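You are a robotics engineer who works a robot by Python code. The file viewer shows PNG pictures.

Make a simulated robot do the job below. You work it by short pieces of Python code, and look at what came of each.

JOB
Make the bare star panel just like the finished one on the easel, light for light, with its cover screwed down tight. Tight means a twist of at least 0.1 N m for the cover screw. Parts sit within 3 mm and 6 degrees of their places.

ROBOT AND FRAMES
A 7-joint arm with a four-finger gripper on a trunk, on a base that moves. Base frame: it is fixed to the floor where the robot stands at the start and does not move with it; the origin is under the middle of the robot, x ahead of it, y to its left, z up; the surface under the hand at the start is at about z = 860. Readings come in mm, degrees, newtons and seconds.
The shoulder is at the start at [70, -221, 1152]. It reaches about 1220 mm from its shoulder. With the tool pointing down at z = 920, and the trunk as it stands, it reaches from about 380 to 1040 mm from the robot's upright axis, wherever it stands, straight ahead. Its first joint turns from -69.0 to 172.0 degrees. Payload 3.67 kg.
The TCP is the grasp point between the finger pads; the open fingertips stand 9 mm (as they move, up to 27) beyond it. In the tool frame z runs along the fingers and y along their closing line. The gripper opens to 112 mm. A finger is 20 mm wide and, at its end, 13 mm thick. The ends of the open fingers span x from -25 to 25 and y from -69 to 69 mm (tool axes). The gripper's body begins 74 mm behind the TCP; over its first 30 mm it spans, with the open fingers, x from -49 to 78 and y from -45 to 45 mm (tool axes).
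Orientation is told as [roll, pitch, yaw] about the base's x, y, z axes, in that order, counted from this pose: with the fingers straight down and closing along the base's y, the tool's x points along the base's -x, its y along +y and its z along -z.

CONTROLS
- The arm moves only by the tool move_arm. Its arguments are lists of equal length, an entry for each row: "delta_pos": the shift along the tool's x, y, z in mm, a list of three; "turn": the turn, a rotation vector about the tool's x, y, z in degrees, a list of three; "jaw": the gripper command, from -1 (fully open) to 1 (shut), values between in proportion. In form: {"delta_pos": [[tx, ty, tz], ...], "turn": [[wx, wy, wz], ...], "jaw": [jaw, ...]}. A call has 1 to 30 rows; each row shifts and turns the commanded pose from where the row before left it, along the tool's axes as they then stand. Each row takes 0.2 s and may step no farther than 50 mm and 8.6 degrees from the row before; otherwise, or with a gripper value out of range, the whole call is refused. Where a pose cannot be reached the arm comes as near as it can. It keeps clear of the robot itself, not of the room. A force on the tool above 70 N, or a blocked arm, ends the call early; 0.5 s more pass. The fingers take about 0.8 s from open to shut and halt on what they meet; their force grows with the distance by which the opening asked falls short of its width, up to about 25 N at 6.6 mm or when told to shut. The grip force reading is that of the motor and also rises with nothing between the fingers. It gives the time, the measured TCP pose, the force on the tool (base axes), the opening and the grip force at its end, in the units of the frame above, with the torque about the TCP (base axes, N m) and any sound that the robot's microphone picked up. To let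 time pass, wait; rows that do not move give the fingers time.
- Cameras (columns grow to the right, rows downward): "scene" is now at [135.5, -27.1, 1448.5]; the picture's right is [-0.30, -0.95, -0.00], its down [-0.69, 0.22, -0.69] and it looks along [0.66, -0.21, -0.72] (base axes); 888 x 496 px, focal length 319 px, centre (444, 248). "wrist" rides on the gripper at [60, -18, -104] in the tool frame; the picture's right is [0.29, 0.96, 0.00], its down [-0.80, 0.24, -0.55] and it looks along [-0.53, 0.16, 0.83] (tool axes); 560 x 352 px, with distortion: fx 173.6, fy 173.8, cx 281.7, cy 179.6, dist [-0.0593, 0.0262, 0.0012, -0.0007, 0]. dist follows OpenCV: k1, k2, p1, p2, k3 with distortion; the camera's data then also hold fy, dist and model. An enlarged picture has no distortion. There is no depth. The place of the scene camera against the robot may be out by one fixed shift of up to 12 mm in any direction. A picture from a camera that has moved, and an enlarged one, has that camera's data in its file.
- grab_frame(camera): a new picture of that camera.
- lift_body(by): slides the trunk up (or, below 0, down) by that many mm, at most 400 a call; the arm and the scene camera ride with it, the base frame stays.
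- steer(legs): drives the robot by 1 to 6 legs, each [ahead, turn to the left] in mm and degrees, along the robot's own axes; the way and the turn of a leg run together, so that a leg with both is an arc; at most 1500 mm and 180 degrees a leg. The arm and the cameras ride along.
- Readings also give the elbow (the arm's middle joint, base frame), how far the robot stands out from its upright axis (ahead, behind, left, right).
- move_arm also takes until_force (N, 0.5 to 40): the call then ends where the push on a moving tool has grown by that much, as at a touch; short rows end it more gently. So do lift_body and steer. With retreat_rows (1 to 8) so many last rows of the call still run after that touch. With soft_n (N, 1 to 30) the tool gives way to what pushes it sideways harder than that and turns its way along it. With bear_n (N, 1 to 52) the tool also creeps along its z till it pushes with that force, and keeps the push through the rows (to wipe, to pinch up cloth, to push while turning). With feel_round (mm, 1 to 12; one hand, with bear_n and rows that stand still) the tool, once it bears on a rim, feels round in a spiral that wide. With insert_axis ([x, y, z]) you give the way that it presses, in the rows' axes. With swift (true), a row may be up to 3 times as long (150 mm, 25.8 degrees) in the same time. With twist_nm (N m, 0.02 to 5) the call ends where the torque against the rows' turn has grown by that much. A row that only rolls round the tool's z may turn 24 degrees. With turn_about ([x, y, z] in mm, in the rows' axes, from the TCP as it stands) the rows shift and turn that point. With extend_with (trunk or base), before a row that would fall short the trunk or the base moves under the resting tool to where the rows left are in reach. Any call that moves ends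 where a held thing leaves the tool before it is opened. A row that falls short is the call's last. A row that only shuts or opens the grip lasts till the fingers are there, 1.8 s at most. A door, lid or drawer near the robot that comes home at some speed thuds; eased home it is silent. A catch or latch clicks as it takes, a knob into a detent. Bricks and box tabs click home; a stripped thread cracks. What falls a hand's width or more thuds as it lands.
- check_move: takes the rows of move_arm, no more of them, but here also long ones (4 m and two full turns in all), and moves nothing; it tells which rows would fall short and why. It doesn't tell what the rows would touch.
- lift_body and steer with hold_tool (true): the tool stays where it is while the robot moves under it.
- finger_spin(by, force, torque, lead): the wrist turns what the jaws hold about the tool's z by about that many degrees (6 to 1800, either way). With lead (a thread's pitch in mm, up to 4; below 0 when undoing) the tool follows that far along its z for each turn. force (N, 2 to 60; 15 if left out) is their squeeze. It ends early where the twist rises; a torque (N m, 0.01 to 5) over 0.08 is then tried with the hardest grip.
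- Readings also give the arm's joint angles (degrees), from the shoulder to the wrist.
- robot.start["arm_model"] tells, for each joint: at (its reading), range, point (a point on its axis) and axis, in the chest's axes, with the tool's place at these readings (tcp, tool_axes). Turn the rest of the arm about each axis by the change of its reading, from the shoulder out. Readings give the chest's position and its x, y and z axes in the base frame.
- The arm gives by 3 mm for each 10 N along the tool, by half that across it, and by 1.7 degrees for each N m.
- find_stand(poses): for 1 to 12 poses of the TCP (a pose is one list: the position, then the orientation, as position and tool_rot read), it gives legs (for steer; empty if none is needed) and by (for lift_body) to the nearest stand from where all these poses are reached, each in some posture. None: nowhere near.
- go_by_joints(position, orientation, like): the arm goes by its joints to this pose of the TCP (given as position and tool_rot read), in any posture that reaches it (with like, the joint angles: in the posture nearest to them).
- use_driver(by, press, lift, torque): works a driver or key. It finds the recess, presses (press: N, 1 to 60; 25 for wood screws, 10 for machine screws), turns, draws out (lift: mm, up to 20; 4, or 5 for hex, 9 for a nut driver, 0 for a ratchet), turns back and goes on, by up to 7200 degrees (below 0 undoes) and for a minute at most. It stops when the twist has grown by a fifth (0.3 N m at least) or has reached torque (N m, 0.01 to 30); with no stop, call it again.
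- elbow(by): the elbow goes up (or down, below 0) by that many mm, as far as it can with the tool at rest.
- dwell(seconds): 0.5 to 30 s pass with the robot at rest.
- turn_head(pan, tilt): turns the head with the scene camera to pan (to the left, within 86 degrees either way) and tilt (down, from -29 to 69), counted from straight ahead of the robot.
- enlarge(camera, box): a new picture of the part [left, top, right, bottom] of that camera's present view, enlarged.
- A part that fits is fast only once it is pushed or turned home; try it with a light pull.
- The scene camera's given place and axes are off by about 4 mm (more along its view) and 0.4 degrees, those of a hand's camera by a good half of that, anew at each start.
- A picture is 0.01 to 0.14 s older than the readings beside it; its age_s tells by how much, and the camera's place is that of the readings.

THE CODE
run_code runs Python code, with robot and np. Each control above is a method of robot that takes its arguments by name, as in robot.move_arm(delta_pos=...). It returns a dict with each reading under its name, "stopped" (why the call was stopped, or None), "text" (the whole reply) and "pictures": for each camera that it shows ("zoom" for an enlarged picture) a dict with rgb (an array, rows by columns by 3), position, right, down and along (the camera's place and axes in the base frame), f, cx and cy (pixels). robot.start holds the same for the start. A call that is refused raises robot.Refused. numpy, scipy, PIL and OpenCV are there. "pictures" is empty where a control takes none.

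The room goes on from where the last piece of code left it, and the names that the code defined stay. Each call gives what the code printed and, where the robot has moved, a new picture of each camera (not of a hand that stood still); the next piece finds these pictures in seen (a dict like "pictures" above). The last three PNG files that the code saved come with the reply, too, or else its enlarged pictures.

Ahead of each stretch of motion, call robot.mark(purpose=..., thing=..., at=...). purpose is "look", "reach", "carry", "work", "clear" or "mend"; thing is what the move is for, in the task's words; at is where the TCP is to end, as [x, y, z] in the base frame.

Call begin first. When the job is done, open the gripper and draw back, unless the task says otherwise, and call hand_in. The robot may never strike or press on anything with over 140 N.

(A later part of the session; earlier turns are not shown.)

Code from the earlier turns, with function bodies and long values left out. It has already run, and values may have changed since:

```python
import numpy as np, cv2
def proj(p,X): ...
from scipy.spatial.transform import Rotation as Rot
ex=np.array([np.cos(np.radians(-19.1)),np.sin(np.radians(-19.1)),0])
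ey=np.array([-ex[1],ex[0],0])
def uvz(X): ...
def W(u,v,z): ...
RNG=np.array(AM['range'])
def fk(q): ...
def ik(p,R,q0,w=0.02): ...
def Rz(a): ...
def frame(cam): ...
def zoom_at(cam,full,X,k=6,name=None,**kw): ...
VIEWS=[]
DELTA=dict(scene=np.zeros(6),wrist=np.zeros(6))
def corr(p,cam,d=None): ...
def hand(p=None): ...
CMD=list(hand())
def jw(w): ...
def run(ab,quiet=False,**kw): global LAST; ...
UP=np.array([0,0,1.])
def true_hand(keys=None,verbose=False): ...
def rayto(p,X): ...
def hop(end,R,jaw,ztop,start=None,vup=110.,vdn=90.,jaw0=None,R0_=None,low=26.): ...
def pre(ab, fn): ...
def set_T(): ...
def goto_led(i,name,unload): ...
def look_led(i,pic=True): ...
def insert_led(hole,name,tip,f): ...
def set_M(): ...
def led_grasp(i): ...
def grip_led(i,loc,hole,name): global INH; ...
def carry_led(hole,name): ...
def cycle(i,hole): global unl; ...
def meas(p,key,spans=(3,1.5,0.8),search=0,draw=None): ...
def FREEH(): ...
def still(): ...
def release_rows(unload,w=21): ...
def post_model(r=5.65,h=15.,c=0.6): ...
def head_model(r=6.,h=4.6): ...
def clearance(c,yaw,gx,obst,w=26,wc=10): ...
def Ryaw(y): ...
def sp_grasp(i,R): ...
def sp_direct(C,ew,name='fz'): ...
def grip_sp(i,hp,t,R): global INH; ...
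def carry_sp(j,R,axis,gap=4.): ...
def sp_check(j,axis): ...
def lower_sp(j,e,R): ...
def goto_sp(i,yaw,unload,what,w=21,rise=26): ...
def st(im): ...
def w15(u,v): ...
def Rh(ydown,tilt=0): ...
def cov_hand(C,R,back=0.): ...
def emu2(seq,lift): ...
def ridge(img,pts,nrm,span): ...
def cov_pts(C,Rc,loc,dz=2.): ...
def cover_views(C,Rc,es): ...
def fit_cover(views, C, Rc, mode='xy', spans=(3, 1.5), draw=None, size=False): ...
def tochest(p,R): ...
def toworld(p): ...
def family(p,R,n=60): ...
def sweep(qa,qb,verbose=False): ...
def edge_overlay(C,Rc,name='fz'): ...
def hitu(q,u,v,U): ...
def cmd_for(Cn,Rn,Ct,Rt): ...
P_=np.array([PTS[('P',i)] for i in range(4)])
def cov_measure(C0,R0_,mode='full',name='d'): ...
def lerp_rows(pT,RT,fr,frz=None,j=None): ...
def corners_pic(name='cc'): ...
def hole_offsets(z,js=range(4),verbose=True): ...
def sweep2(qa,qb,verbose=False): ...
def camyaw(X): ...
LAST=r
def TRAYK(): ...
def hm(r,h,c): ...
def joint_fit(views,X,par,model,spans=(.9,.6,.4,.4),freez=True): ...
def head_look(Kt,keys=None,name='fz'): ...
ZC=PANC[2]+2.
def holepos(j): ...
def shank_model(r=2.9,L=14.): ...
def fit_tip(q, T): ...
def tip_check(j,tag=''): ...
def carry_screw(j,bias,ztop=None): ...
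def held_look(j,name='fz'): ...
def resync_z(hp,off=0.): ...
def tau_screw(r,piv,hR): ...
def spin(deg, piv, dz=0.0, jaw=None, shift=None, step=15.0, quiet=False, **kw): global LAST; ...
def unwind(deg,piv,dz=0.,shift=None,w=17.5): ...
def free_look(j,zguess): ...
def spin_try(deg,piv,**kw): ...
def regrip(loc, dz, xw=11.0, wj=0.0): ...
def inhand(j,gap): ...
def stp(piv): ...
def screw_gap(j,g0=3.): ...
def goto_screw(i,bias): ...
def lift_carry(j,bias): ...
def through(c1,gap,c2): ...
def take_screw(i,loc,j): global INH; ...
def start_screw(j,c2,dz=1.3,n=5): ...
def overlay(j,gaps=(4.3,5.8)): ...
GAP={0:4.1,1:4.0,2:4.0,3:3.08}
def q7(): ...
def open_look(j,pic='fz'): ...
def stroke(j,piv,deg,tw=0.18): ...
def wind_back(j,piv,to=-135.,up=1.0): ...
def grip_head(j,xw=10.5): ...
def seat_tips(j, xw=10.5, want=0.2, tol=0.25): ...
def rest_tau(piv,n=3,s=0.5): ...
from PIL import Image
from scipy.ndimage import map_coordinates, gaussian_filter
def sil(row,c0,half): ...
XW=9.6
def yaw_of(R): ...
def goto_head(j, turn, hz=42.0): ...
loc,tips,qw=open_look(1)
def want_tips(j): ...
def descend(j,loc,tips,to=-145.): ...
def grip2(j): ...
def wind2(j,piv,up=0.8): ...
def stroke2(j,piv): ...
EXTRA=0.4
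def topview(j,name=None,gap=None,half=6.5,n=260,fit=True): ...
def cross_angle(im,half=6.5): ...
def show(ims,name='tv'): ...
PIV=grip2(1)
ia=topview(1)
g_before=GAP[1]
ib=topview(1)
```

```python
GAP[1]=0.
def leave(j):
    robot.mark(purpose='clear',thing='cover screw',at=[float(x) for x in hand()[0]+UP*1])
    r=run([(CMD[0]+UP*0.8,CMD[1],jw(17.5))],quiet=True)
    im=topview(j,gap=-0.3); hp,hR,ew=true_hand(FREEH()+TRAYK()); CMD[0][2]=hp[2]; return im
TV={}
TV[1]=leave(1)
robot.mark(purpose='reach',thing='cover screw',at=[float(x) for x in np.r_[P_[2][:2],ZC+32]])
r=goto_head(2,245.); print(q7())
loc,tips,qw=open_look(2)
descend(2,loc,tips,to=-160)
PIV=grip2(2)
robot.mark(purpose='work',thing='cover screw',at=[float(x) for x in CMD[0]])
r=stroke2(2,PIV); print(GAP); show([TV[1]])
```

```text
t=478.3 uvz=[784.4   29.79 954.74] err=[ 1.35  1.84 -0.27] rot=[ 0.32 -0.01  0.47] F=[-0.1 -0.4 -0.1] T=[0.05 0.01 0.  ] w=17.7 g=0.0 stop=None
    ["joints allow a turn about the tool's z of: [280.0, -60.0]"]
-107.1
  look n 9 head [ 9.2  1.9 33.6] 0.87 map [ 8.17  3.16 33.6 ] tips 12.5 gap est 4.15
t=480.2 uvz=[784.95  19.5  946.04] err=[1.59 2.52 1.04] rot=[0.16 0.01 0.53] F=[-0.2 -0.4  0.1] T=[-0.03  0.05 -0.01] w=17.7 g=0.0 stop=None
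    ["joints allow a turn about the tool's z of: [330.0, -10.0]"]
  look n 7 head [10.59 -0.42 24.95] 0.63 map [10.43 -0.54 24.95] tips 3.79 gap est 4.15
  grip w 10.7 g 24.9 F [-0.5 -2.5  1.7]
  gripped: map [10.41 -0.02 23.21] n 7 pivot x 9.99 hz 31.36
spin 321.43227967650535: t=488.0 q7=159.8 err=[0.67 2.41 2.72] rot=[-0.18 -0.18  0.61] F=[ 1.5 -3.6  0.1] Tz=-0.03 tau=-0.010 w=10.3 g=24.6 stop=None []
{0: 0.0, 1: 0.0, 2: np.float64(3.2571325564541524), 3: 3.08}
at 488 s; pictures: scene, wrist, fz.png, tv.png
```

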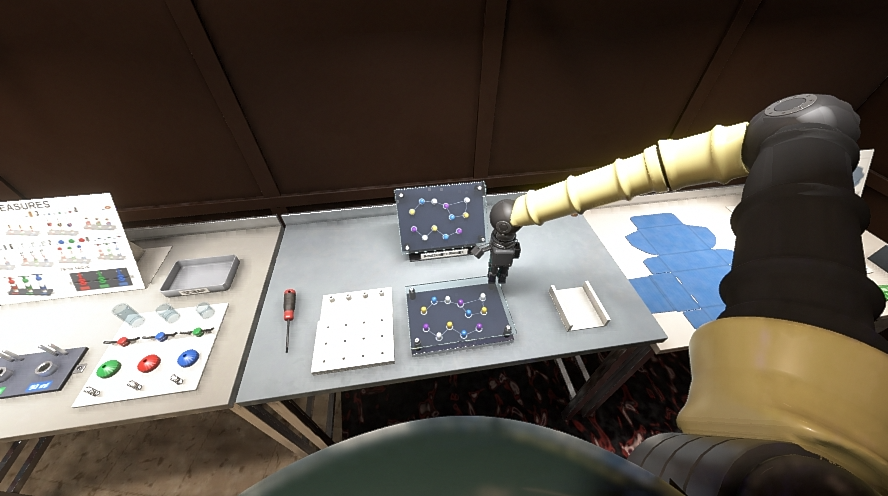

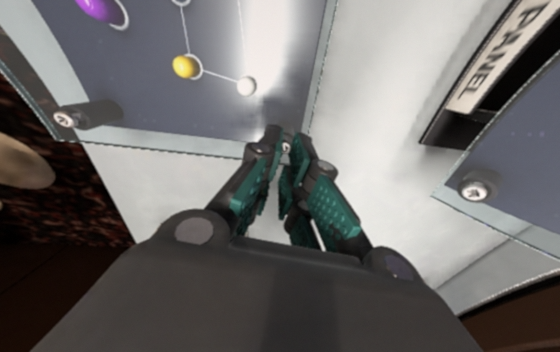

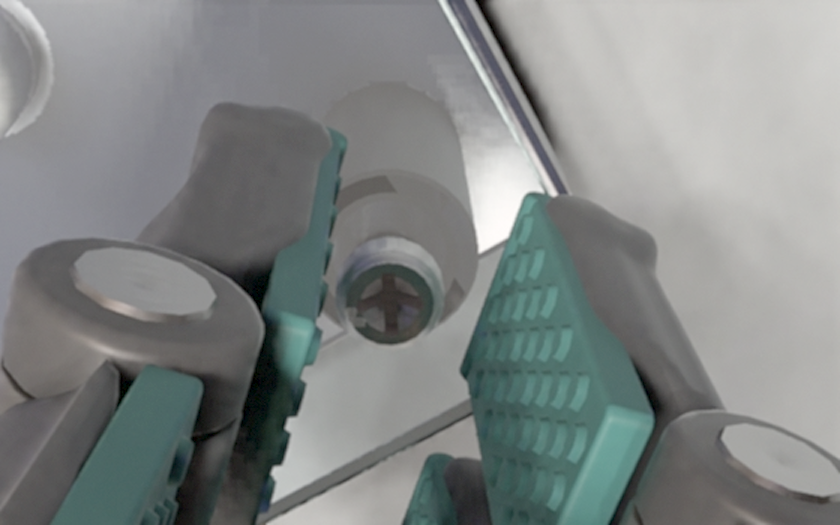

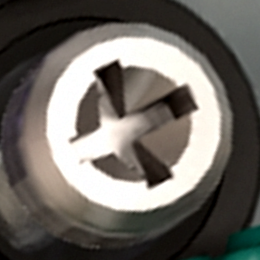

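```python
print('gap of seated front-right',screw_gap(1,0.))
def wind2(j,piv,up=0.4,ratio=0.97):
    run([(CMD[0]+UP*up,CMD[1],jw(17.5))],quiet=True)
    need=(GAP[j]+EXTRA)*360
    deg=min((q7()+158)/ratio,28.9*stp(piv),max(need-(158-q7())/ratio,40)); return spin(-deg,piv,step=stp(piv))
def stroke2(j,piv,ratio=0.97):
    deg=min((162-q7())/ratio,28.9*stp(piv),(GAP[j]+EXTRA)*360); return stroke(j,piv,deg,tw=0.15)
for k in range(3):
    wind2(2,PIV); PIV=grip2(2); r=stroke2(2,PIV); print(GAP, r['elbow'])
    if r['stopped']: break
```

```text
screw 1 gap -0.12 [0.03, 0.03] 0.61
gap of seated front-right -0.11649614378711703
spin -321.43227967650535: t=495.2 q7=-161.6 err=[2.08 3.51 1.32] rot=[0.25 0.09 0.92] F=[ 0.3  0.3 -0.6] Tz=-0.02 tau=-0.020 w=17.2 g=0.0 stop=None []
  look n 7 head [ 9.23 -0.95 24.68] 0.53 map [ 8.87 -0.19 24.68] tips 2.63 gap est 3.26
  grip w 11.0 g 25.0 F [ 1.5 -0.3  0.7]
  gripped: map [ 9.49 -0.01 23.18] n 7 pivot x 9.03 hz 30.39
spin 332.8865979381443: t=502.9 q7=171.7 err=[0.63 2.45 1.02] rot=[ 0.13 -0.17  0.42] F=[-1.2  0.1 -0.6] Tz=-0.01 tau=-0.021 w=10.4 g=25.1 stop=None []
{0: 0.0, 1: 0.0, 2: np.float64(2.3324475621815295), 3: 3.08} [439.2, -472.1, 1449.0]
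spin -339.89690721649487: t=509.6 q7=-168.0 err=[0.31 2.45 3.02] rot=[ 0.29 -0.39  0.87] F=[-0.3 -0.4  0.3] Tz=0.01 tau=0.011 w=17.2 g=0.0 stop=None []
  look n 6 head [ 9.27 -0.37 24.94] 0.66 map [ 9.36 -0.49 24.94] tips 1.89 gap est 2.33
  grip w 10.4 g 25.0 F [-1.1  0.5  0.5]
  gripped: map [ 9.36 -0.1  24.53] n 6 pivot x 9.17 hz 30.82
spin 340.0: t=517.6 q7=171.9 err=[0.68 3.16 3.08] rot=[-0.11 -0.2   0.61] F=[-2.9 -0.2  0.4] Tz=0.01 tau=-0.014 w=10.4 g=24.6 stop=None []
{0: 0.0, 1: 0.0, 2: np.float64(1.388003117737085), 3: 3.08} [446.2, -470.6, 1452.7]
spin -339.89690721649487: t=524.6 q7=-168.1 err=[1.23 3.34 2.52] rot=[ 0.16 -0.22  0.99] F=[0.2 0.6 0.7] Tz=0.03 tau=0.028 w=17.7 g=0.1 stop=None []
  look n 6 head [ 8.05  0.6  24.78] 0.82 map [ 8.03  0.46 24.78] tips 0.82 gap est 1.39
  grip w 10.7 g 25.0 F [ 0.   0.  -0.6]
  gripped: map [ 8.91 -0.07 25.12] n 6 pivot x 9.0 hz 30.46
spin 340.0: t=532.3 q7=171.6 err=[0.45 3.02 2.74] rot=[-0.03 -0.21  0.75] F=[ 2.1  6.4 -0.4] Tz=0.02 tau=0.017 w=10.7 g=24.6 stop=None []
{0: 0.0, 1: 0.0, 2: np.float64(0.44355867329264065), 3: 3.08} [440.6, -471.4, 1454.4]
at 532 s; pictures: scene, wrist, fz.png
```

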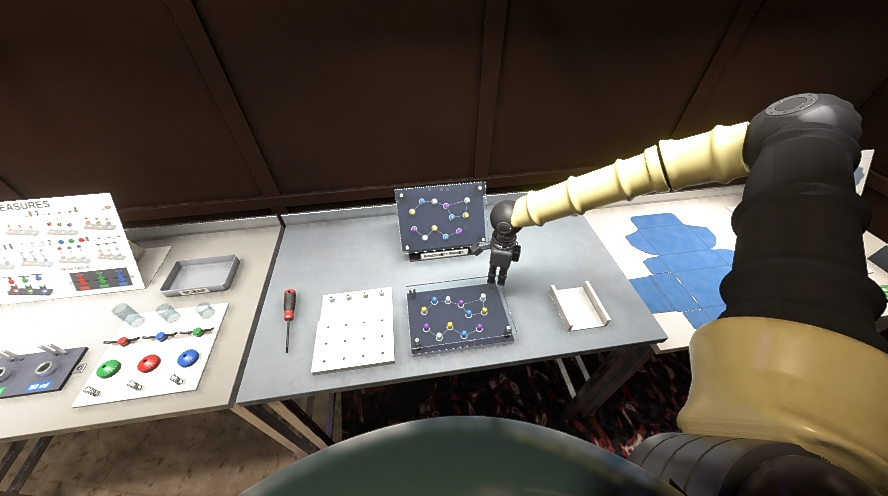

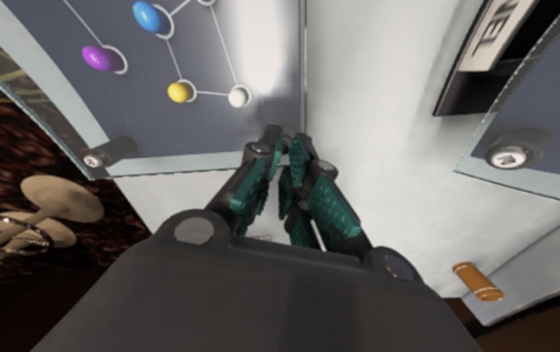

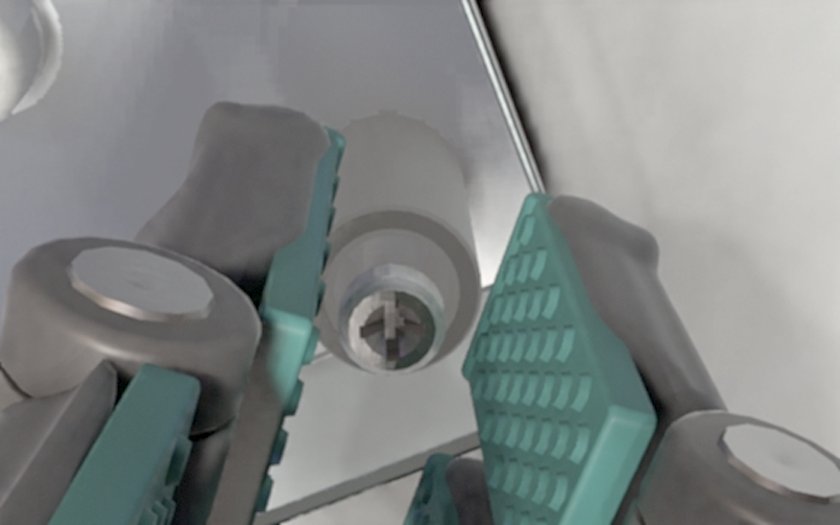

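```python
def wind2(j,piv,up=0.4,ratio=1.0):
    run([(CMD[0]+UP*up,CMD[1],jw(17.5))],quiet=True)
    need=(GAP[j]+EXTRA)*360
    deg=min((q7()+160)/ratio,28.9*stp(piv),max(need-(160-q7())/ratio,40)); return spin(-deg,piv,step=stp(piv))
def stroke2(j,piv,ratio=1.0):
    deg=min((160-q7())/ratio,28.9*stp(piv),(GAP[j]+EXTRA)*360); return stroke(j,piv,deg,tw=0.15)
EXTRA=0.35
wind2(2,PIV); PIV=grip2(2); ia=topview(2); g_before=GAP[2]
r=stroke2(2,PIV); ib=topview(2); print(GAP, 'turned',(g_before-GAP[2])*360); show([ia,ib])
```

```text
spin -296.7811223853506: t=539.1 q7=-123.9 err=[1.12 2.43 3.92] rot=[ 0.01 -0.1   0.88] F=[-0.6 -0.2 -0.6] Tz=-0.01 tau=-0.009 w=17.5 g=0.0 stop=None []
  look n 10 head [ 8.5   0.15 27.09] 0.46 map [ 7.83  0.22 27.08] tips 2.21 gap est 0.44
  look n 10 head [ 8.76  0.14 25.32] 0.76 map [ 8.69  0.17 25.32] tips 0.45 gap est 0.44
  grip w 10.4 g 24.7 F [1.3 0.2 1.1]
  gripped: map [ 9.    0.02 25.04] n 10 pivot x 8.73 hz 29.47
spin 283.8: t=543.8 q7=-53.0 err=[2.44 3.69 4.86] rot=[ 0.48 -0.04 -0.  ] F=[ 3.   2.3 -7.1] Tz=0.02 tau=-0.012 w=10.4 g=25.1 stop=stopped in row 7: the torque grew by the amount asked; the commanded pose is now the measured one []
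{0: 0.0, 1: 0.0, 2: np.float64(0.24720560296321686), 3: 3.08} turned 70.68710531859256
at 544 s; pictures: scene, wrist, fz.png, tv.png
```

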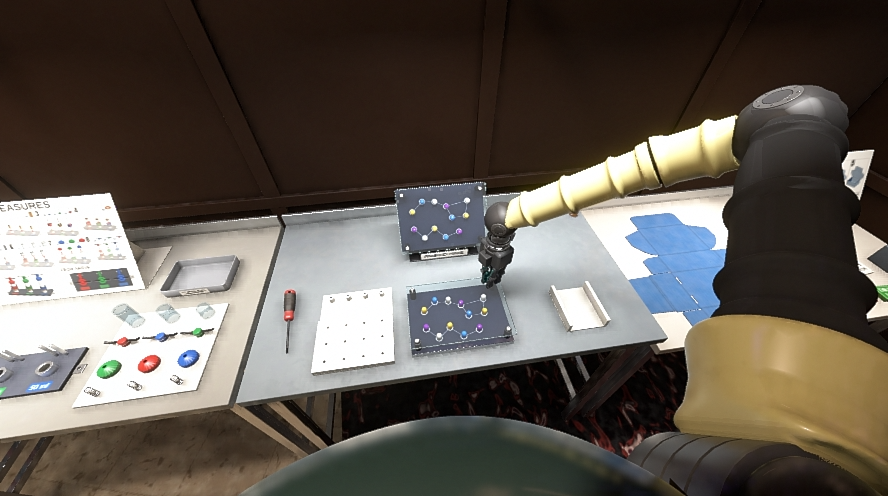

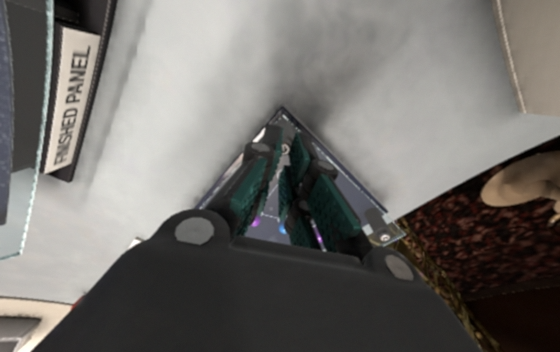

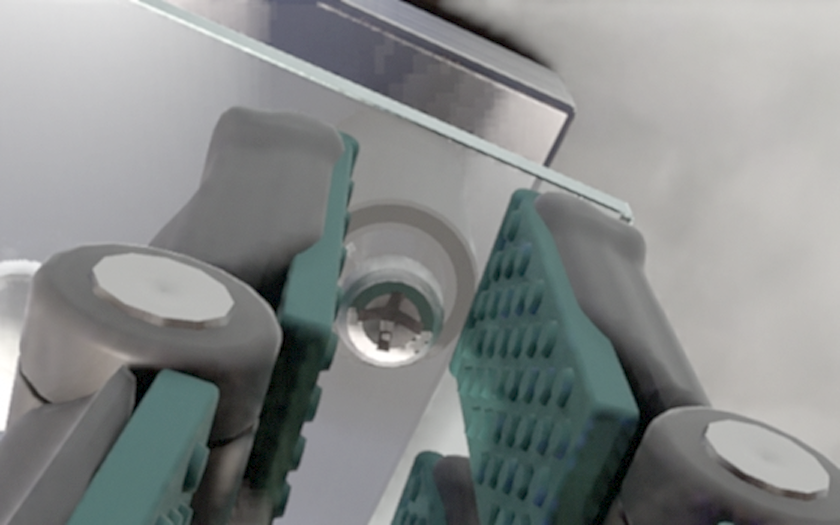

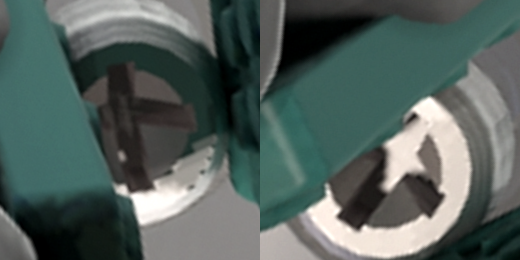

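```python
GAP[2]=0.
def leave(j,up=0.8):
    robot.mark(purpose='clear',thing='cover screw',at=[float(x) for x in hand()[0]+UP*1])
    r=run([(CMD[0]+UP*up,CMD[1],jw(17.5))],quiet=True)
    im=topview(j,gap=-0.1); hp,hR,ew=true_hand(FREEH()+TRAYK()); CMD[0]=hp.copy(); CMD[1]=hand()[1]; return im
TV[2]=leave(2,0.)
robot.mark(purpose='reach',thing='cover screw',at=[float(x) for x in np.r_[P_[3][:2],ZC+32]])
def goto_head(j,turn,hz=42.,n=30):
    y0=yaw_of(CMD[1]); s=CMD[0]+CMD[1]@np.array([XW,0,0]); e=np.r_[P_[j][:2],ZC+hz]; rows=[]
    for k in range(1,n+1):
        t=k/n; a=np.clip((t-0.14)/0.76,0,1); a=a*a*(3-2*a); wt=np.r_[0.4,np.ones(n-2),0.5]; R=Ryaw(y0+turn*wt[:k].sum()/wt.sum())
        p=s+(e-s)*a; up=np.clip(t/0.2,0,1); up=up*up*(3-2*up); dn=np.clip((t-0.8)/0.2,0,1); dn=dn*dn*(3-2*dn)
        p[2]=s[2]+(ZC+52-s[2])*up+(e[2]-ZC-52)*dn
        rows.append((p-R@np.array([XW,0,0]),R,jw(17.5)))
    return run(rows)
r=goto_head(3,105.,n=15); print(q7())
loc,tips,qw=open_look(3)
descend(3,loc,tips,to=-150)
PIV=grip2(3)
robot.mark(purpose='work',thing='cover screw',at=[float(x) for x in CMD[0]])
r=stroke2(3,PIV); print(GAP); show([TV[2]]); print('gap of back-right',screw_gap(2,0.))
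```

```text
t=548.5 uvz=[782.16 264.26 952.13] err=[-1.54  0.29 -2.88] rot=[-0.59 -0.18  0.27] F=[ 0.5 -0.   1.1] T=[0. 0. 0.] w=17.4 g=0.0 stop=None
    ["joints allow a turn about the tool's z of: [310.0, -30.0]"]
-140.0
  look n 6 head [10.09 -1.14 30.8 ] 0.39 map [10.74 -0.51 30.8 ] tips 8.63 gap est 3.08
t=550.1 uvz=[783.85 263.51 945.2 ] err=[-1.5  -0.5  -3.16] rot=[-0.34 -0.28  0.1 ] F=[-0.2 -0.1  0.1] T=[ 0.01 -0.01 -0.02] w=17.4 g=0.1 stop=None
    ["joints allow a turn about the tool's z of: [320.0, -20.0]"]
  look n 5 head [ 8.28  1.06 24.64] 0.56 map [ 9.    0.79 24.64] tips 2.44 gap est 3.08
  grip w 10.8 g 25.1 F [ 0.8 -0.8  0.3]
  gripped: map [10.43 -0.23 21.79] n 4 pivot x 9.78 hz 28.85
spin 309.9: t=558.0 q7=157.5 err=[-2.14 -0.34 -4.04] rot=[-0.57  0.09  0.08] F=[-3.4 -2.1  1.3] Tz=0.06 tau=0.024 w=10.8 g=24.6 stop=None []
{0: 0.0, 1: 0.0, 2: 0.0, 3: 2.2191666666666667}
screw 2 gap -1.13 [0.57, 0.57] 0.35
gap of back-right -1.1271998758129484
at 558 s; pictures: scene, wrist, fz.png, tv.png
```

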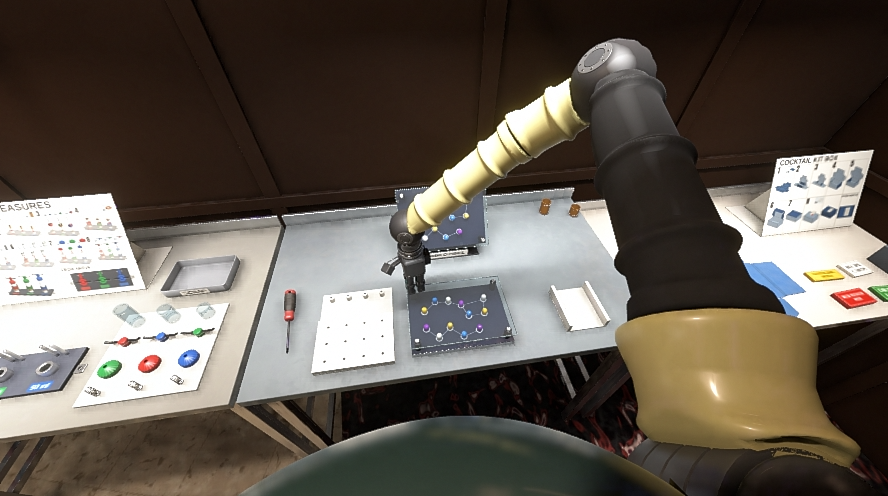

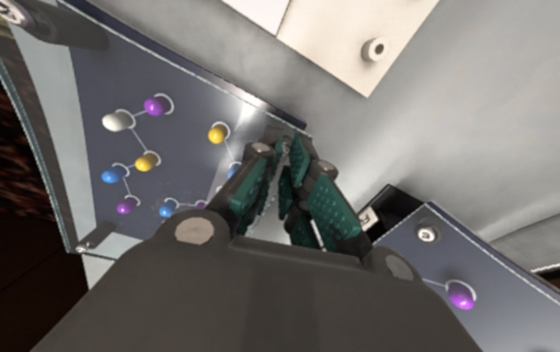

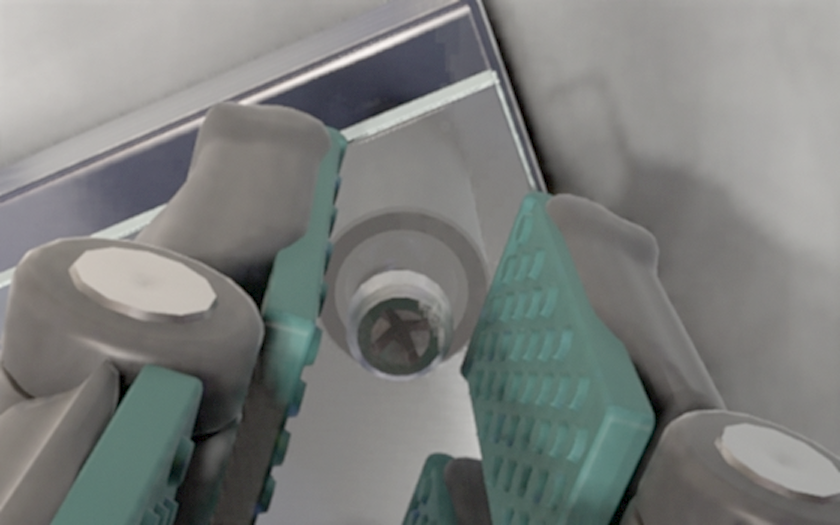

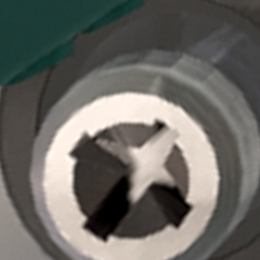

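```python
for k in range(2):
    wind2(3,PIV,up=0.9); PIV=grip2(3); r=stroke2(3,PIV); print(GAP, r['elbow'])
    if r['stopped']: break
```

```text
spin -317.4: t=565.3 q7=-158.1 err=[-3.07  0.09 -3.56] rot=[-0.39 -0.08  0.16] F=[ 0.1  0.7 -0.1] Tz=0.03 tau=0.027 w=17.5 g=0.1 stop=None []
  look n 5 head [ 8.7  -0.3  24.53] 0.73 map [10.16 -0.42 24.53] tips 1.45 gap est 2.22
  grip w 10.4 g 24.7 F [-0.2 -0.4  0. ]
  gripped: map [ 9.33 -0.34 25.56] n 6 pivot x 9.6 hz 31.79
spin 318.2: t=572.0 q7=158.3 err=[-1.38 -0.24 -2.65] rot=[-0.65  0.04  0.2 ] F=[-2.3 -0.4  0. ] Tz=0.07 tau=0.048 w=10.4 g=24.6 stop=None []
{0: 0.0, 1: 0.0, 2: 0.0, 3: 1.3352777777777778} [627.4, -287.2, 1501.1]
spin -318.2: t=578.8 q7=-158.0 err=[-1.4  -0.29 -1.56] rot=[-0.47 -0.32  0.38] F=[-0.7 -0.5  0.1] Tz=-0.01 tau=-0.013 w=17.9 g=0.1 stop=None []
  look n 7 head [ 8.44  0.13 26.69] 0.9 map [ 8.94 -0.13 26.69] tips 2.77 gap est 1.34
  look n 6 head [ 9.04  0.07 25.44] 0.75 map [10.59 -0.26 25.44] tips 1.47 gap est 1.34
  grip w 10.9 g 24.6 F [-1.3  0.6 -0.1]
  gripped: map [11.21 -0.39 26.98] n 3 pivot x 10.75 hz 32.36
spin 298.8756423240121: t=581.6 q7=-131.4 err=[-2.09 -0.23  3.18] rot=[-0.21 -0.31 -0.  ] F=[ 0.2 -0.6  0.3] Tz=0.03 tau=0.036 w=0.3 g=18.8 stop=stopped in row 5: the held thing left the tool; the commanded pose is now the measured one []
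{0: 0.0, 1: 0.0, 2: 0.0, 3: np.float64(1.2627130049926274)} [610.5, -320.7, 1461.5]
at 582 s; pictures: scene, wrist, fz.png
```

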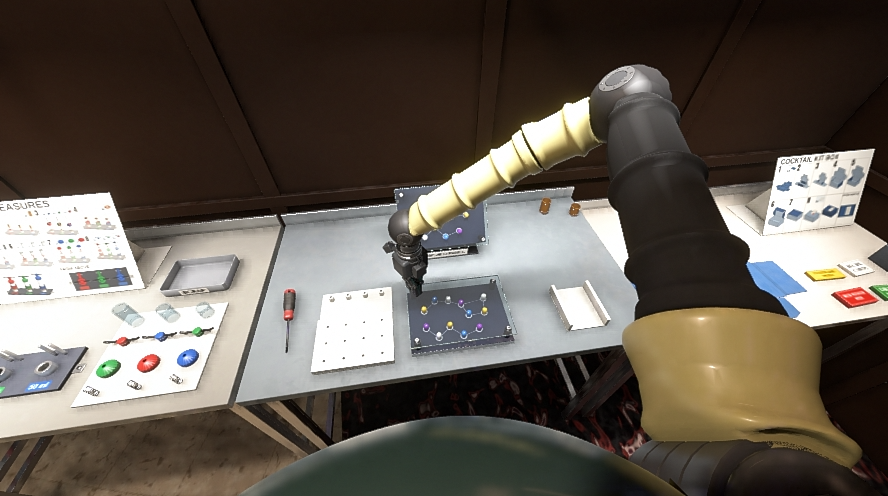

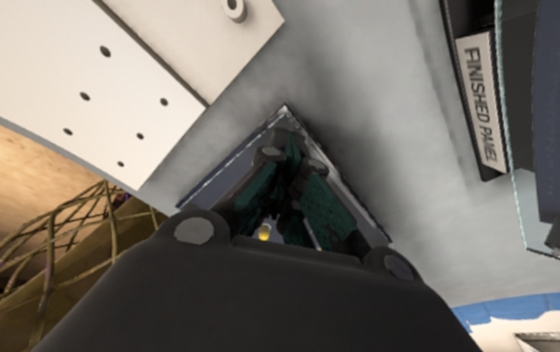

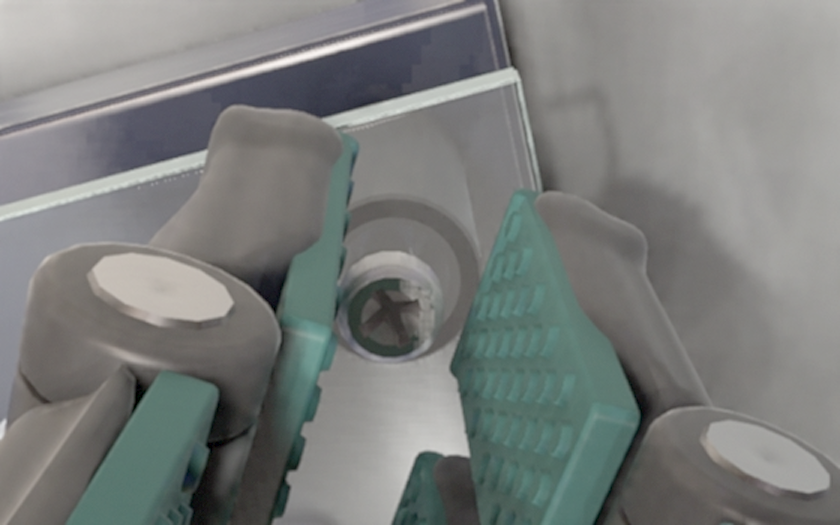

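```python
robot.mark(purpose='mend',thing='cover screw',at=[float(x) for x in np.r_[P_[3][:2],ZC+30]])
r=run([(CMD[0],CMD[1],jw(17.5))])
for k in range(2):
    hp,hR,ew=true_hand(FREEH()+TRAYK()); print('pnp hz',round(hp[2]-ZC,2),'reading',round(hand()[0][2]-ZC,2),list(VIEWS[-1]['obs']),ew.round(2))
loc,tips,qw=open_look(3)
```

```text
t=582.2 uvz=[781.62 266.39 948.29] err=[-0.92  1.51  2.44] rot=[-0.12 -0.26  0.01] F=[ 0.1 -0.1 -0.2] T=[-0.07  0.01  0.  ] w=18.0 g=0.0 stop=None
    ['mean force: [0.08, 0.15, 0.13]', "joints allow a turn about the tool's z of: [360.0, -40.0]"]
pnp hz 34.47 reading 35.29 [('G', 9), ('T', 2), ('T', 3), ('T', 6), ('T', 7), ('T', 10), ('T', 11)] [ 2.73  0.51  1.29  0.03 -0.2  -0.41]
pnp hz 34.47 reading 35.29 [('G', 9), ('T', 2), ('T', 3), ('T', 6), ('T', 7), ('T', 10), ('T', 11)] [ 2.74  0.5   1.29  0.03 -0.2  -0.41]
  look n 7 head [ 9.23  0.38 29.22] 0.99 map [10.29 -0.66 29.22] tips 5.17 gap est 1.26
at 582 s; pictures: scene, wrist, fz.png
```

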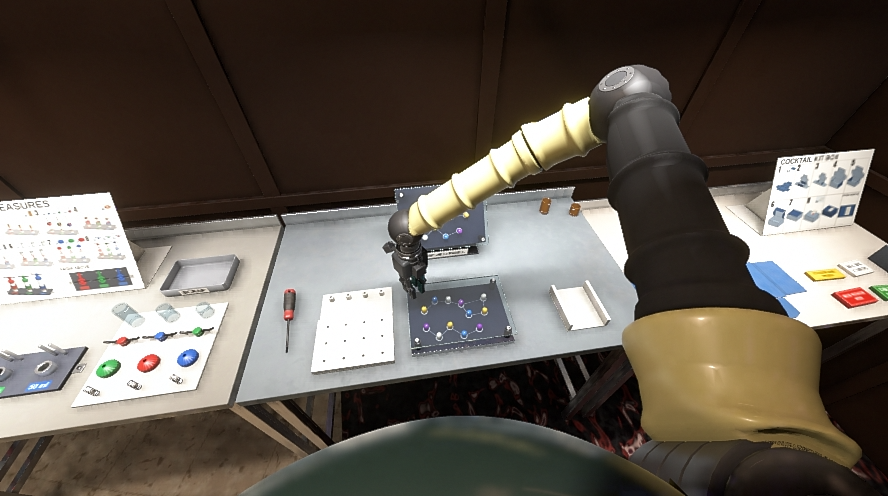

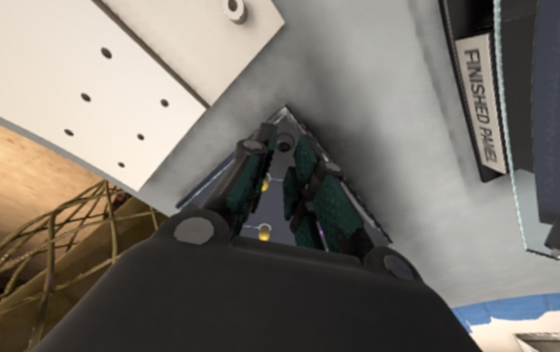

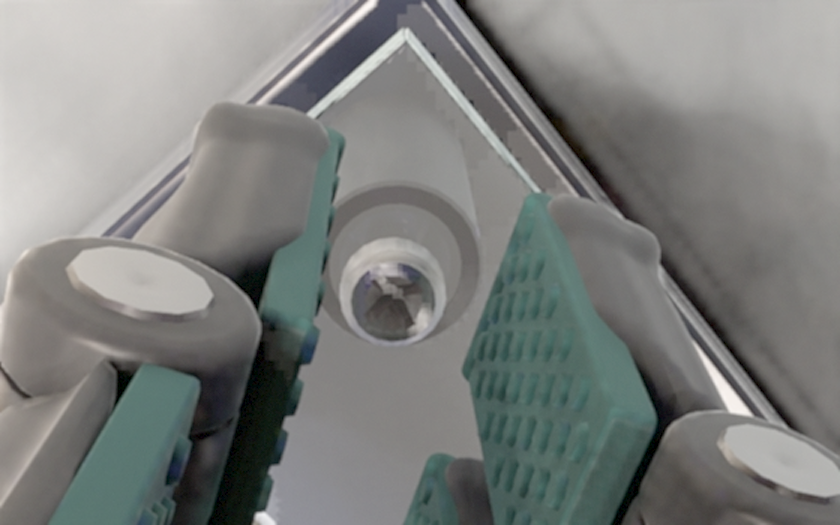

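```python
def low_grip(j,dz,pivx):
    p=CMD[0].copy(); R=CMD[1]
    r=run([(p-UP*dz*0.45,R,jw(17)),(p-UP*dz*0.85,R,jw(16)),(p-UP*dz,R,jw(15.5)),(p-UP*dz,R,jw(15.5))],quiet=True)
    hp,hR,ew=true_hand(FREEH()+TRAYK()); print('  pnp hz',round(hp[2]-ZC,2),'reading',round(hand()[0][2]-ZC,2),'F',r['wrist_force'])
    if r['wrist_force'][2]>3: run([(CMD[0]+UP*r['wrist_force'][2]*0.3,R,jw(15.5))],quiet=True)
    r=run([(CMD[0],CMD[1],jw(0))],quiet=True); print('  grip w',r['gripper_width'],'g',r['grasp_force'],'F',uvz(r['wrist_force']).round(1)); assert r['gripper_width']>8
    return [pivx,0.,25.]
PIV=low_grip(3,4.9,9.6)
robot.mark(purpose='work',thing='cover screw',at=[float(x) for x in CMD[0]])
ia=topview(3); g_before=GAP[3]
r=stroke2(3,PIV); ib=topview(3); print(GAP,(g_before-GAP[3])*360); show([ia,ib])
hp,hR,ew=true_hand(FREEH()+TRAYK()); print('  pnp hz',round(hp[2]-ZC,2),'reading',round(hand()[0][2]-ZC,2))
```

```text
pnp hz 30.6 reading 31.88 F [0.2, 0.7, 0.1]
  grip w 10.9 g 25.8 F [-1.9  0.5  0.1]
spin 291.4: t=589.7 q7=157.4 err=[-1.33 -0.9   3.34] rot=[-0.5  -0.21 -0.33] F=[ 2.1 -1.8 -1.1] Tz=-0.03 tau=-0.014 w=10.4 g=24.9 stop=None []
{0: 0.0, 1: 0.0, 2: 0.0, 3: np.float64(0.453268560548183)} 291.4
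  pnp hz 30.41 reading 30.47
at 590 s; pictures: scene, wrist, tv.png
```

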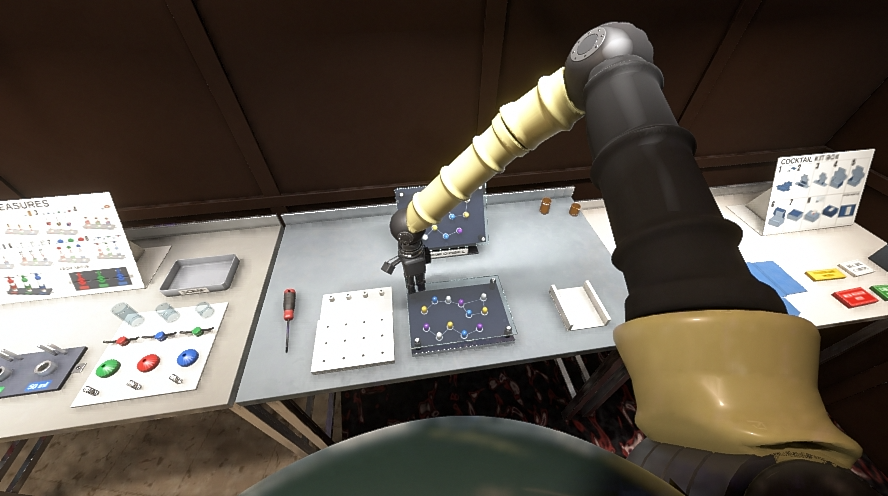

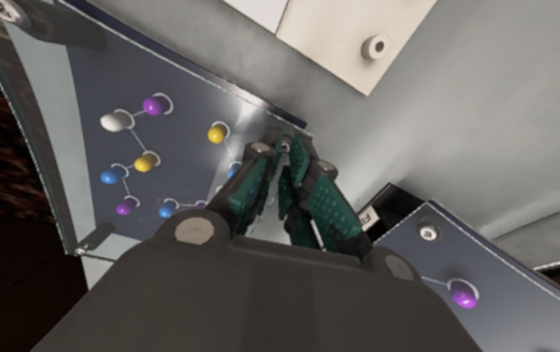

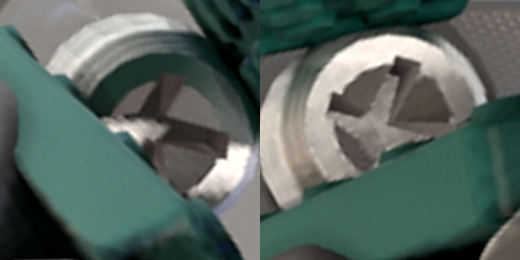

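```python
EXTRA=0.28
wind2(3,PIV,up=0.3); loc,tips,qw=open_look(3); rd=hand()[0][2]-ZC; print('reading',rd)
dz=max(0.5*(tips+29.3+rd)-29.6,0.2)*1.1
PIV=low_grip(3,dz,float(np.clip(loc[0],8.5,11)))
ia=topview(3); g_before=GAP[3]
r=stroke2(3,PIV); ib=topview(3); print(GAP,(g_before-GAP[3])*360); show([ia,ib])
```

```text
spin -261.67668179734585: t=595.4 q7=-101.6 err=[-1.39 -0.31  3.92] rot=[-0.15  0.02  0.32] F=[-0.5 -0.7 -0.7] Tz=0.01 tau=0.017 w=17.4 g=0.1 stop=None []
  look n 15 head [ 9.8  -1.04 26.03] 0.51 map [ 9.39 -1.26 26.03] tips 1.24 gap est 0.45
reading 31.355473119626595
  pnp hz 28.97 reading 29.11 F [0.3, 0.4, 0.9]
  grip w 10.6 g 24.3 F [-0.3  0.3  0.8]
spin 261.6: t=603.1 q7=157.8 err=[-2.11 -1.51  3.1 ] rot=[-0.12 -0.42 -0.21] F=[1.  0.7 1.1] Tz=0.0 tau=0.011 w=10.6 g=25.1 stop=None []
{0: 0.0, 1: 0.0, 2: 0.0, 3: np.float64(-0.2733981061184837)} 261.6
at 603 s; pictures: scene, wrist, fz.png, tv.png
```

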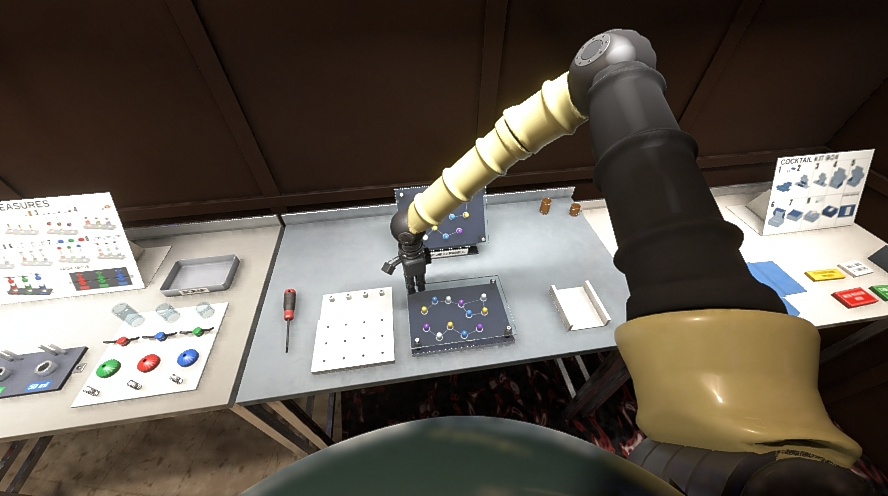

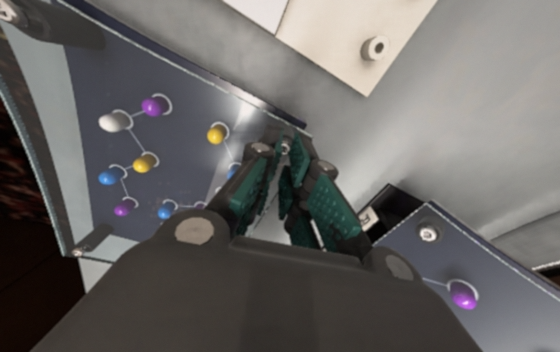

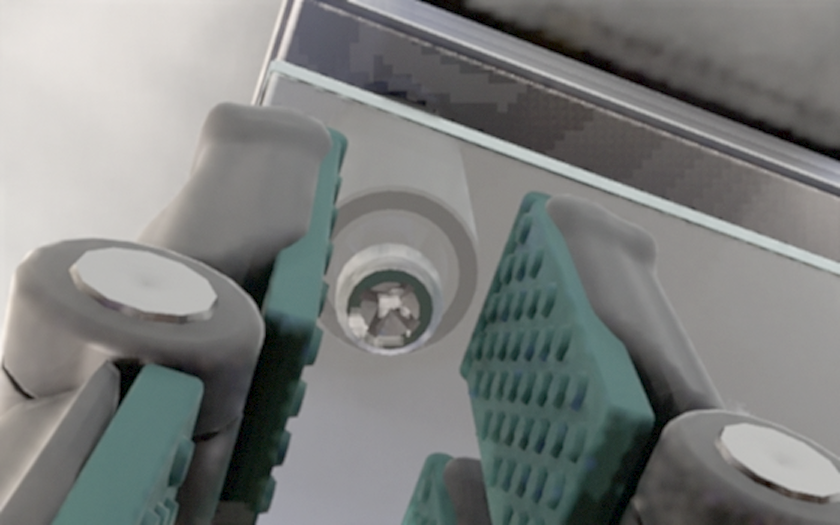

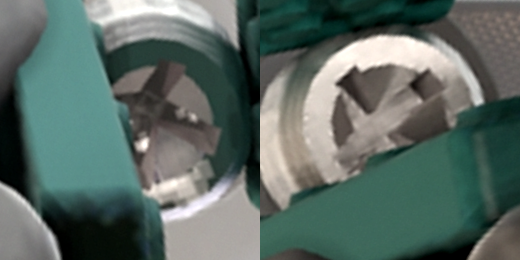

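```python
GAP[3]=0.
def Rhz(psi,sg=1.):
    z=np.cos(np.radians(psi))*ex+np.sin(np.radians(psi))*ey; x=UP*sg; return np.column_stack([x,np.cross(z,x),z])
print(LAST['text']); print(yaw_of(hand()[1]))
CH=np.array(LAST['chest position'])-UP*4; CHR=np.array(LAST['chest axes']).T
qn=np.array(LAST['joint angles']); pp,RR,_,_=fk(qn); print('fk check',toworld(pp)-np.array(LAST['position']))
Rg=Ryaw(188); pg=W(835,637,892)
q=qn.copy(); 
seq=[(CMD[0]+(pg+UP*120-CMD[0])*t+UP*60*np.sin(np.pi*t),Ryaw(yaw_of(CMD[1])+t*((188-yaw_of(CMD[1]))%360))) for t in np.linspace(0.05,1,20)]+[(pg,Rg)]
for p,R in seq: q,e=ik(*tochest(p,R),q)
print('grasp',q.round(0),round(e,2)); qg=q.copy()
for j in (3,0,1,2):
    q=qg.copy(); R1=Rhz(60); p1=np.r_[P_[j][:2],1089]-R1[:,2]*13; rv=Rot.from_matrix(Rg.T@R1).as_rotvec()
    for t in np.linspace(0,1,20): q,e=ik(*tochest(pg+(p1-pg)*t+UP*100*np.sin(np.pi*t),Rg@Rot.from_rotvec(rv*t).as_matrix()),q)
    q60=q.copy(); print('screw',j)
    for rng_ in (range(60,140,5),range(60,-75,-5)):
        q=q60.copy()
        for psi in rng_:
            R1=Rhz(psi); q,e=ik(*tochest(np.r_[P_[j][:2],1089]-R1[:,2]*13,R1),q)
            if psi%30==0: print('  ',psi,q.round(0),round(e,2),'elbow',uvz(toworld(fk(q)[2][3])).round(0))
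```

```text
time_s: 603.1
position: [832.7, -14.5, 943.6]
tool_rot: [0.4, -0.2, -98.4]
wrist_force: [1.2, 0.3, 1.1]
torque: [0.03, -0.08, 0.0]
gripper_width: 10.6
grasp_force: 25.1
joint angles: [108.7, 23.1, 37.1, 104.8, -81.2, -42.9, 157.8]
elbow: [630.0, -278.5, 1508.1]
joints allow a turn about the tool's z of: [110.0, -330.0]
trunk travel left (down, up): [-828.0, 12.0]
robot x, y, heading: [172.0, 217.1, -10.1]
stands out: [752.0, 280.0, 300.0, 497.0]
chest position: [170.9, 216.4, 1383.6]
chest axes: [[0.9841, -0.1779, -0.0004], [0.1779, 0.9841, 0.0001], [0.0004, -0.0001, 1.0]]
head pan, tilt: [-17.5, 46.3]
-79.30868988710151
fk check [ 1.008  0.513 -4.508]
grasp [  83.   -7.   65.   59.  -83.  -66. -114.] 0.0
screw 3
   60 [  25.   56.  131.  120. -163.   -1. -143.] 0.0 elbow [ 410. -335. 1107.]
   90 [  73.   59.   78.  105. -163.   37. -130.] 0.0 elbow [ 540. -325. 1285.]
   120 [  92.   43.   52.   88. -163.   72. -129.] 0.0 elbow [ 641. -216. 1372.]
   60 [  25.   56.  131.  120. -163.   -1. -143.] 0.0 elbow [ 410. -335. 1107.]
   30 [  16.   45.  146.  126. -163.  -29. -149.] 90.43 elbow [ 382. -274. 1020.]
   0 [  26.   44.  146.  133. -163.  -66. -133.] 204.55 elbow [ 440. -258. 1041.]
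   -30 [ 109.   -5.   30.  116. -128. -114.  -13.] 0.0 elbow [ 676.  191. 1519.]
   -60 [ 109.  -11.   30.  100.  -96. -114.  -12.] 0.0 elbow [ 660.  244. 1512.]
screw 0
   60 [  -0.   56.  146.  137. -163.   -7. -154.] 8.44 elbow [ 287. -356. 1069.]
   90 [  61.   68.   84.  126. -163.   26. -139.] 0.01 elbow [ 461. -381. 1267.]
   120 [  97.   51.   45.  112. -163.   58. -137.] 0.0 elbow [ 598. -277. 1394.]
   60 [  -0.   56.  146.  137. -163.   -7. -154.] 8.44 elbow [ 287. -356. 1069.]
   30 [   8.   49.  146.  142. -163.  -39. -147.] 137.6 elbow [ 331. -313. 1034.]
   0 [  20.   45.  146.  143. -163.  -73. -131.] 243.27 elbow [ 406. -271. 1030.]
   -30 [ 112.  -22.   30.  129. -105. -114.   10.] 0.0 elbow [ 608.  331. 1530.]
   -60 [ 111.  -19.   33.  115.  -80. -114.    7.] 0.0 elbow [ 625.  306. 1526.]
screw 1
   60 [ 121.  107.   23.  130. -163.   26. -143.] 0.0 elbow [ 168. -458. 1277.]
   90 [  -7.   95.  146.  121. -163.   53. -140.] 32.76 elbow [ 306. -456. 1398.]
   120 [ -11.  105.  146.  122. -163.   68. -142.] 158.34 elbow [ 324. -440. 1489.]
   60 [ 121.  107.   23.  130. -163.   26. -143.] 0.0 elbow [ 168. -458. 1277.]
   30 [ 136.  139.   15.  142. -163.   -5. -158.] 0.0 elbow [   6. -327. 1076.]
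   0 [ 141.  146.   18.  143. -163.  -21. -158.] 116.3 elbow [   3. -281. 1027.]
   -30 [ 150.  146.   22.  143. -163.  -44. -149.] 245.28 elbow [  60. -274.  996.]
   -60 [ 110.    3.   19.  133. -100. -114.   18.] 0.0 elbow [ 692.  116. 1521.]
screw 2
   60 [  16.   81.  135.  114. -152.   29. -143.] 0.0 elbow [ 325. -443. 1284.]
   90 [  92.   73.   53.   98. -163.   62. -130.] 0.0 elbow [ 448. -402. 1364.]
   120 [ 103.   52.   31.   81. -163.   93. -136.] 0.0 elbow [ 583. -292. 1423.]
   60 [  16.   81.  135.  114. -152.   29. -143.] 0.0 elbow [ 325. -443. 1284.]
   30 [   5.   79.  146.  117. -120.   20. -171.] 91.45 elbow [ 311. -442. 1264.]
   0 [   5.   78.  146.  113. -112.   21. -171.] 233.29 elbow [ 311. -440. 1257.]
   -30 [ -40.  146.  146.  143.  -35.   89. -171.] 291.54 elbow [ 529. -207. 1683.]
   -60 [ -37.  146.  146.  143.  -17.   86. -171.] 375.53 elbow [ 516. -209. 1696.]
at 603 s; pictures: none, as the robot has not moved
```

```python
def Ruse(psi,t,sg=1.):
    # hand pitched t degrees below level, heading psi; sg=+1: camera on top
    h=np.cos(np.radians(psi))*ex+np.sin(np.radians(psi))*ey; c,s=np.cos(np.radians(t)),np.sin(np.radians(t)); z=h*c-UP*s; x=(UP*c+h*s)*sg; return np.column_stack([x,np.cross(z,x),z])
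def Puse(j,psi,t,L=178.):
    R=Ruse(psi,t); off=np.array([-14*np.sin(np.radians(t))/np.sin(np.radians(41)),0,15.+3*t/40]); return np.r_[P_[j][:2],915+L]-R@off
# analytic-free quick search: random restarts, best joint margin
def margin(q): return np.min(np.minimum(q-RNG[:,0],RNG[:,1]-q))
def best(p,R,lift=0.,back=0.,starts=None,n=6):
    pl,Rl=tochest(p-UP*lift+CHR[:,0]*back,R); out=[]
    for q0 in starts:
        q,e=ik(pl,Rl,q0,w=0.01)
        if e<0.5: out.append(q)
    return out
import time
def segd(a,b,c,d):
    t=np.linspace(0,1,25)[:,None]; A=a+(b-a)*t; B=c+(d-c)*t; return np.linalg.norm(A[:,None]-B[None],axis=2).min()
t0=time.time()
for t in (0,40):
  for j in (0,1,2,3):
    line=[]
    for psi in range(-180,180,30):
        res=[]
        for q0 in ([105,25,40,115,-100,-50,-100],[105,25,40,115,-100,-50,60],[110,20,30,115,60,50,60]):
            q,e=ik(*tochest(Puse(j,psi,t),Ruse(psi,t)),np.array(q0,float),w=0.02)
            if e<0.5: res.append((np.abs(q[:4]-[105,25,40,115]).max(),q))
        if res: d,q=min(res,key=lambda a:a[0]+(q0[4]>0)*0); line.append(f"{psi}:[{q[4]:.0f},{q[5]:.0f},{q[6]:.0f}|{d:.0f}]")
        else: line.append(f"{psi}:--")
    print(t,j,' '.join(line))
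print(time.time()-t0)
```

```text
0 0 -180:[3,-105,33|25] -150:[-9,-114,13|31] -120:[-31,-114,4|40] -90:[-56,-114,5|42] -60:[-79,-113,7|44] -30:[-104,-114,10|47] 0:[-49,114,87|55] 30:-- 60:[-72,61,139|24] 90:[44,-34,16|38] 120:[25,-61,36|21] 150:[-163,86,-144|16]
0 1 -180:[-20,-114,36|20] -150:[-34,-114,16|20] -120:[-55,-114,12|17] -90:[-74,-109,12|20] -60:[-96,-105,19|30] -30:-- 0:-- 30:[-72,87,143|53] 60:[-146,30,-158|76] 90:[-157,59,-147|51] 120:[-163,83,-149|32] 150:[3,-100,29|26]
0 2 -180:-- -150:[-11,-114,-35|68] -120:[-56,-114,-13|31] -90:[-83,-110,-8|22] -60:[-115,-114,-7|18] -30:[-151,-114,-9|26] 0:[-34,90,127|36] 30:[-66,51,142|51] 60:[-130,36,-160|57] 90:[29,-66,41|41] 120:[-163,94,-135|34] 150:--
0 3 -180:-- -150:-- -120:-- -90:[-65,-114,-16|43] -60:[89,108,168|41] -30:[53,114,167|30] 0:[-10,112,129|12] 30:[-40,74,125|21] 60:[-72,63,162|21] 90:[42,-45,31|28] 120:[-155,75,-134|27] 150:[-163,104,-136|44]
40 0 -180:[-36,-82,62|18] -150:[-44,-95,44|16] -120:[-55,-100,26|13] -90:[-69,-97,10|17] -60:[-85,-87,-2|24] -30:[67,96,165|22] 0:-- 30:-- 60:-- 90:[-141,5,-137|23] 120:[-159,35,-134|26] 150:[-34,-64,79|20]
40 1 -180:[-45,-92,47|30] -150:[-55,-97,30|19] -120:[-68,-94,15|17] -90:[-83,-84,3|23] -60:[68,98,171|28] -30:-- 0:-- 30:-- 60:[75,-5,4|66] 90:[-151,34,-145|58] 120:[14,-53,31|51] 150:[-40,-81,66|42]
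40 2 -180:[-43,-103,37|29] -150:[-56,-106,17|26] -120:[-70,-101,-1|16] -90:[-85,-87,-14|19] -60:[68,87,154|18] -30:[-140,-85,-50|26] 0:[-163,-54,-51|32] 30:[-163,-26,-92|41] 60:[-138,12,-132|42] 90:[-155,42,-131|42] 120:[13,-65,40|38] 150:[-34,-90,58|30]
40 3 -180:[-37,-98,52|35] -150:[-48,-108,30|36] -120:[-61,-108,9|30] -90:[-75,-100,-9|19] -60:[-89,-84,-20|21] -30:[60,88,145|10] 0:[35,78,121|15] 30:[-163,-46,-65|17] 60:[-17,14,124|22] 90:[-146,23,-126|22] 120:[-161,51,-129|20] 150:[-31,-79,71|27]
24.303931713104248
at 603 s; pictures: none, as the robot has not moved
```

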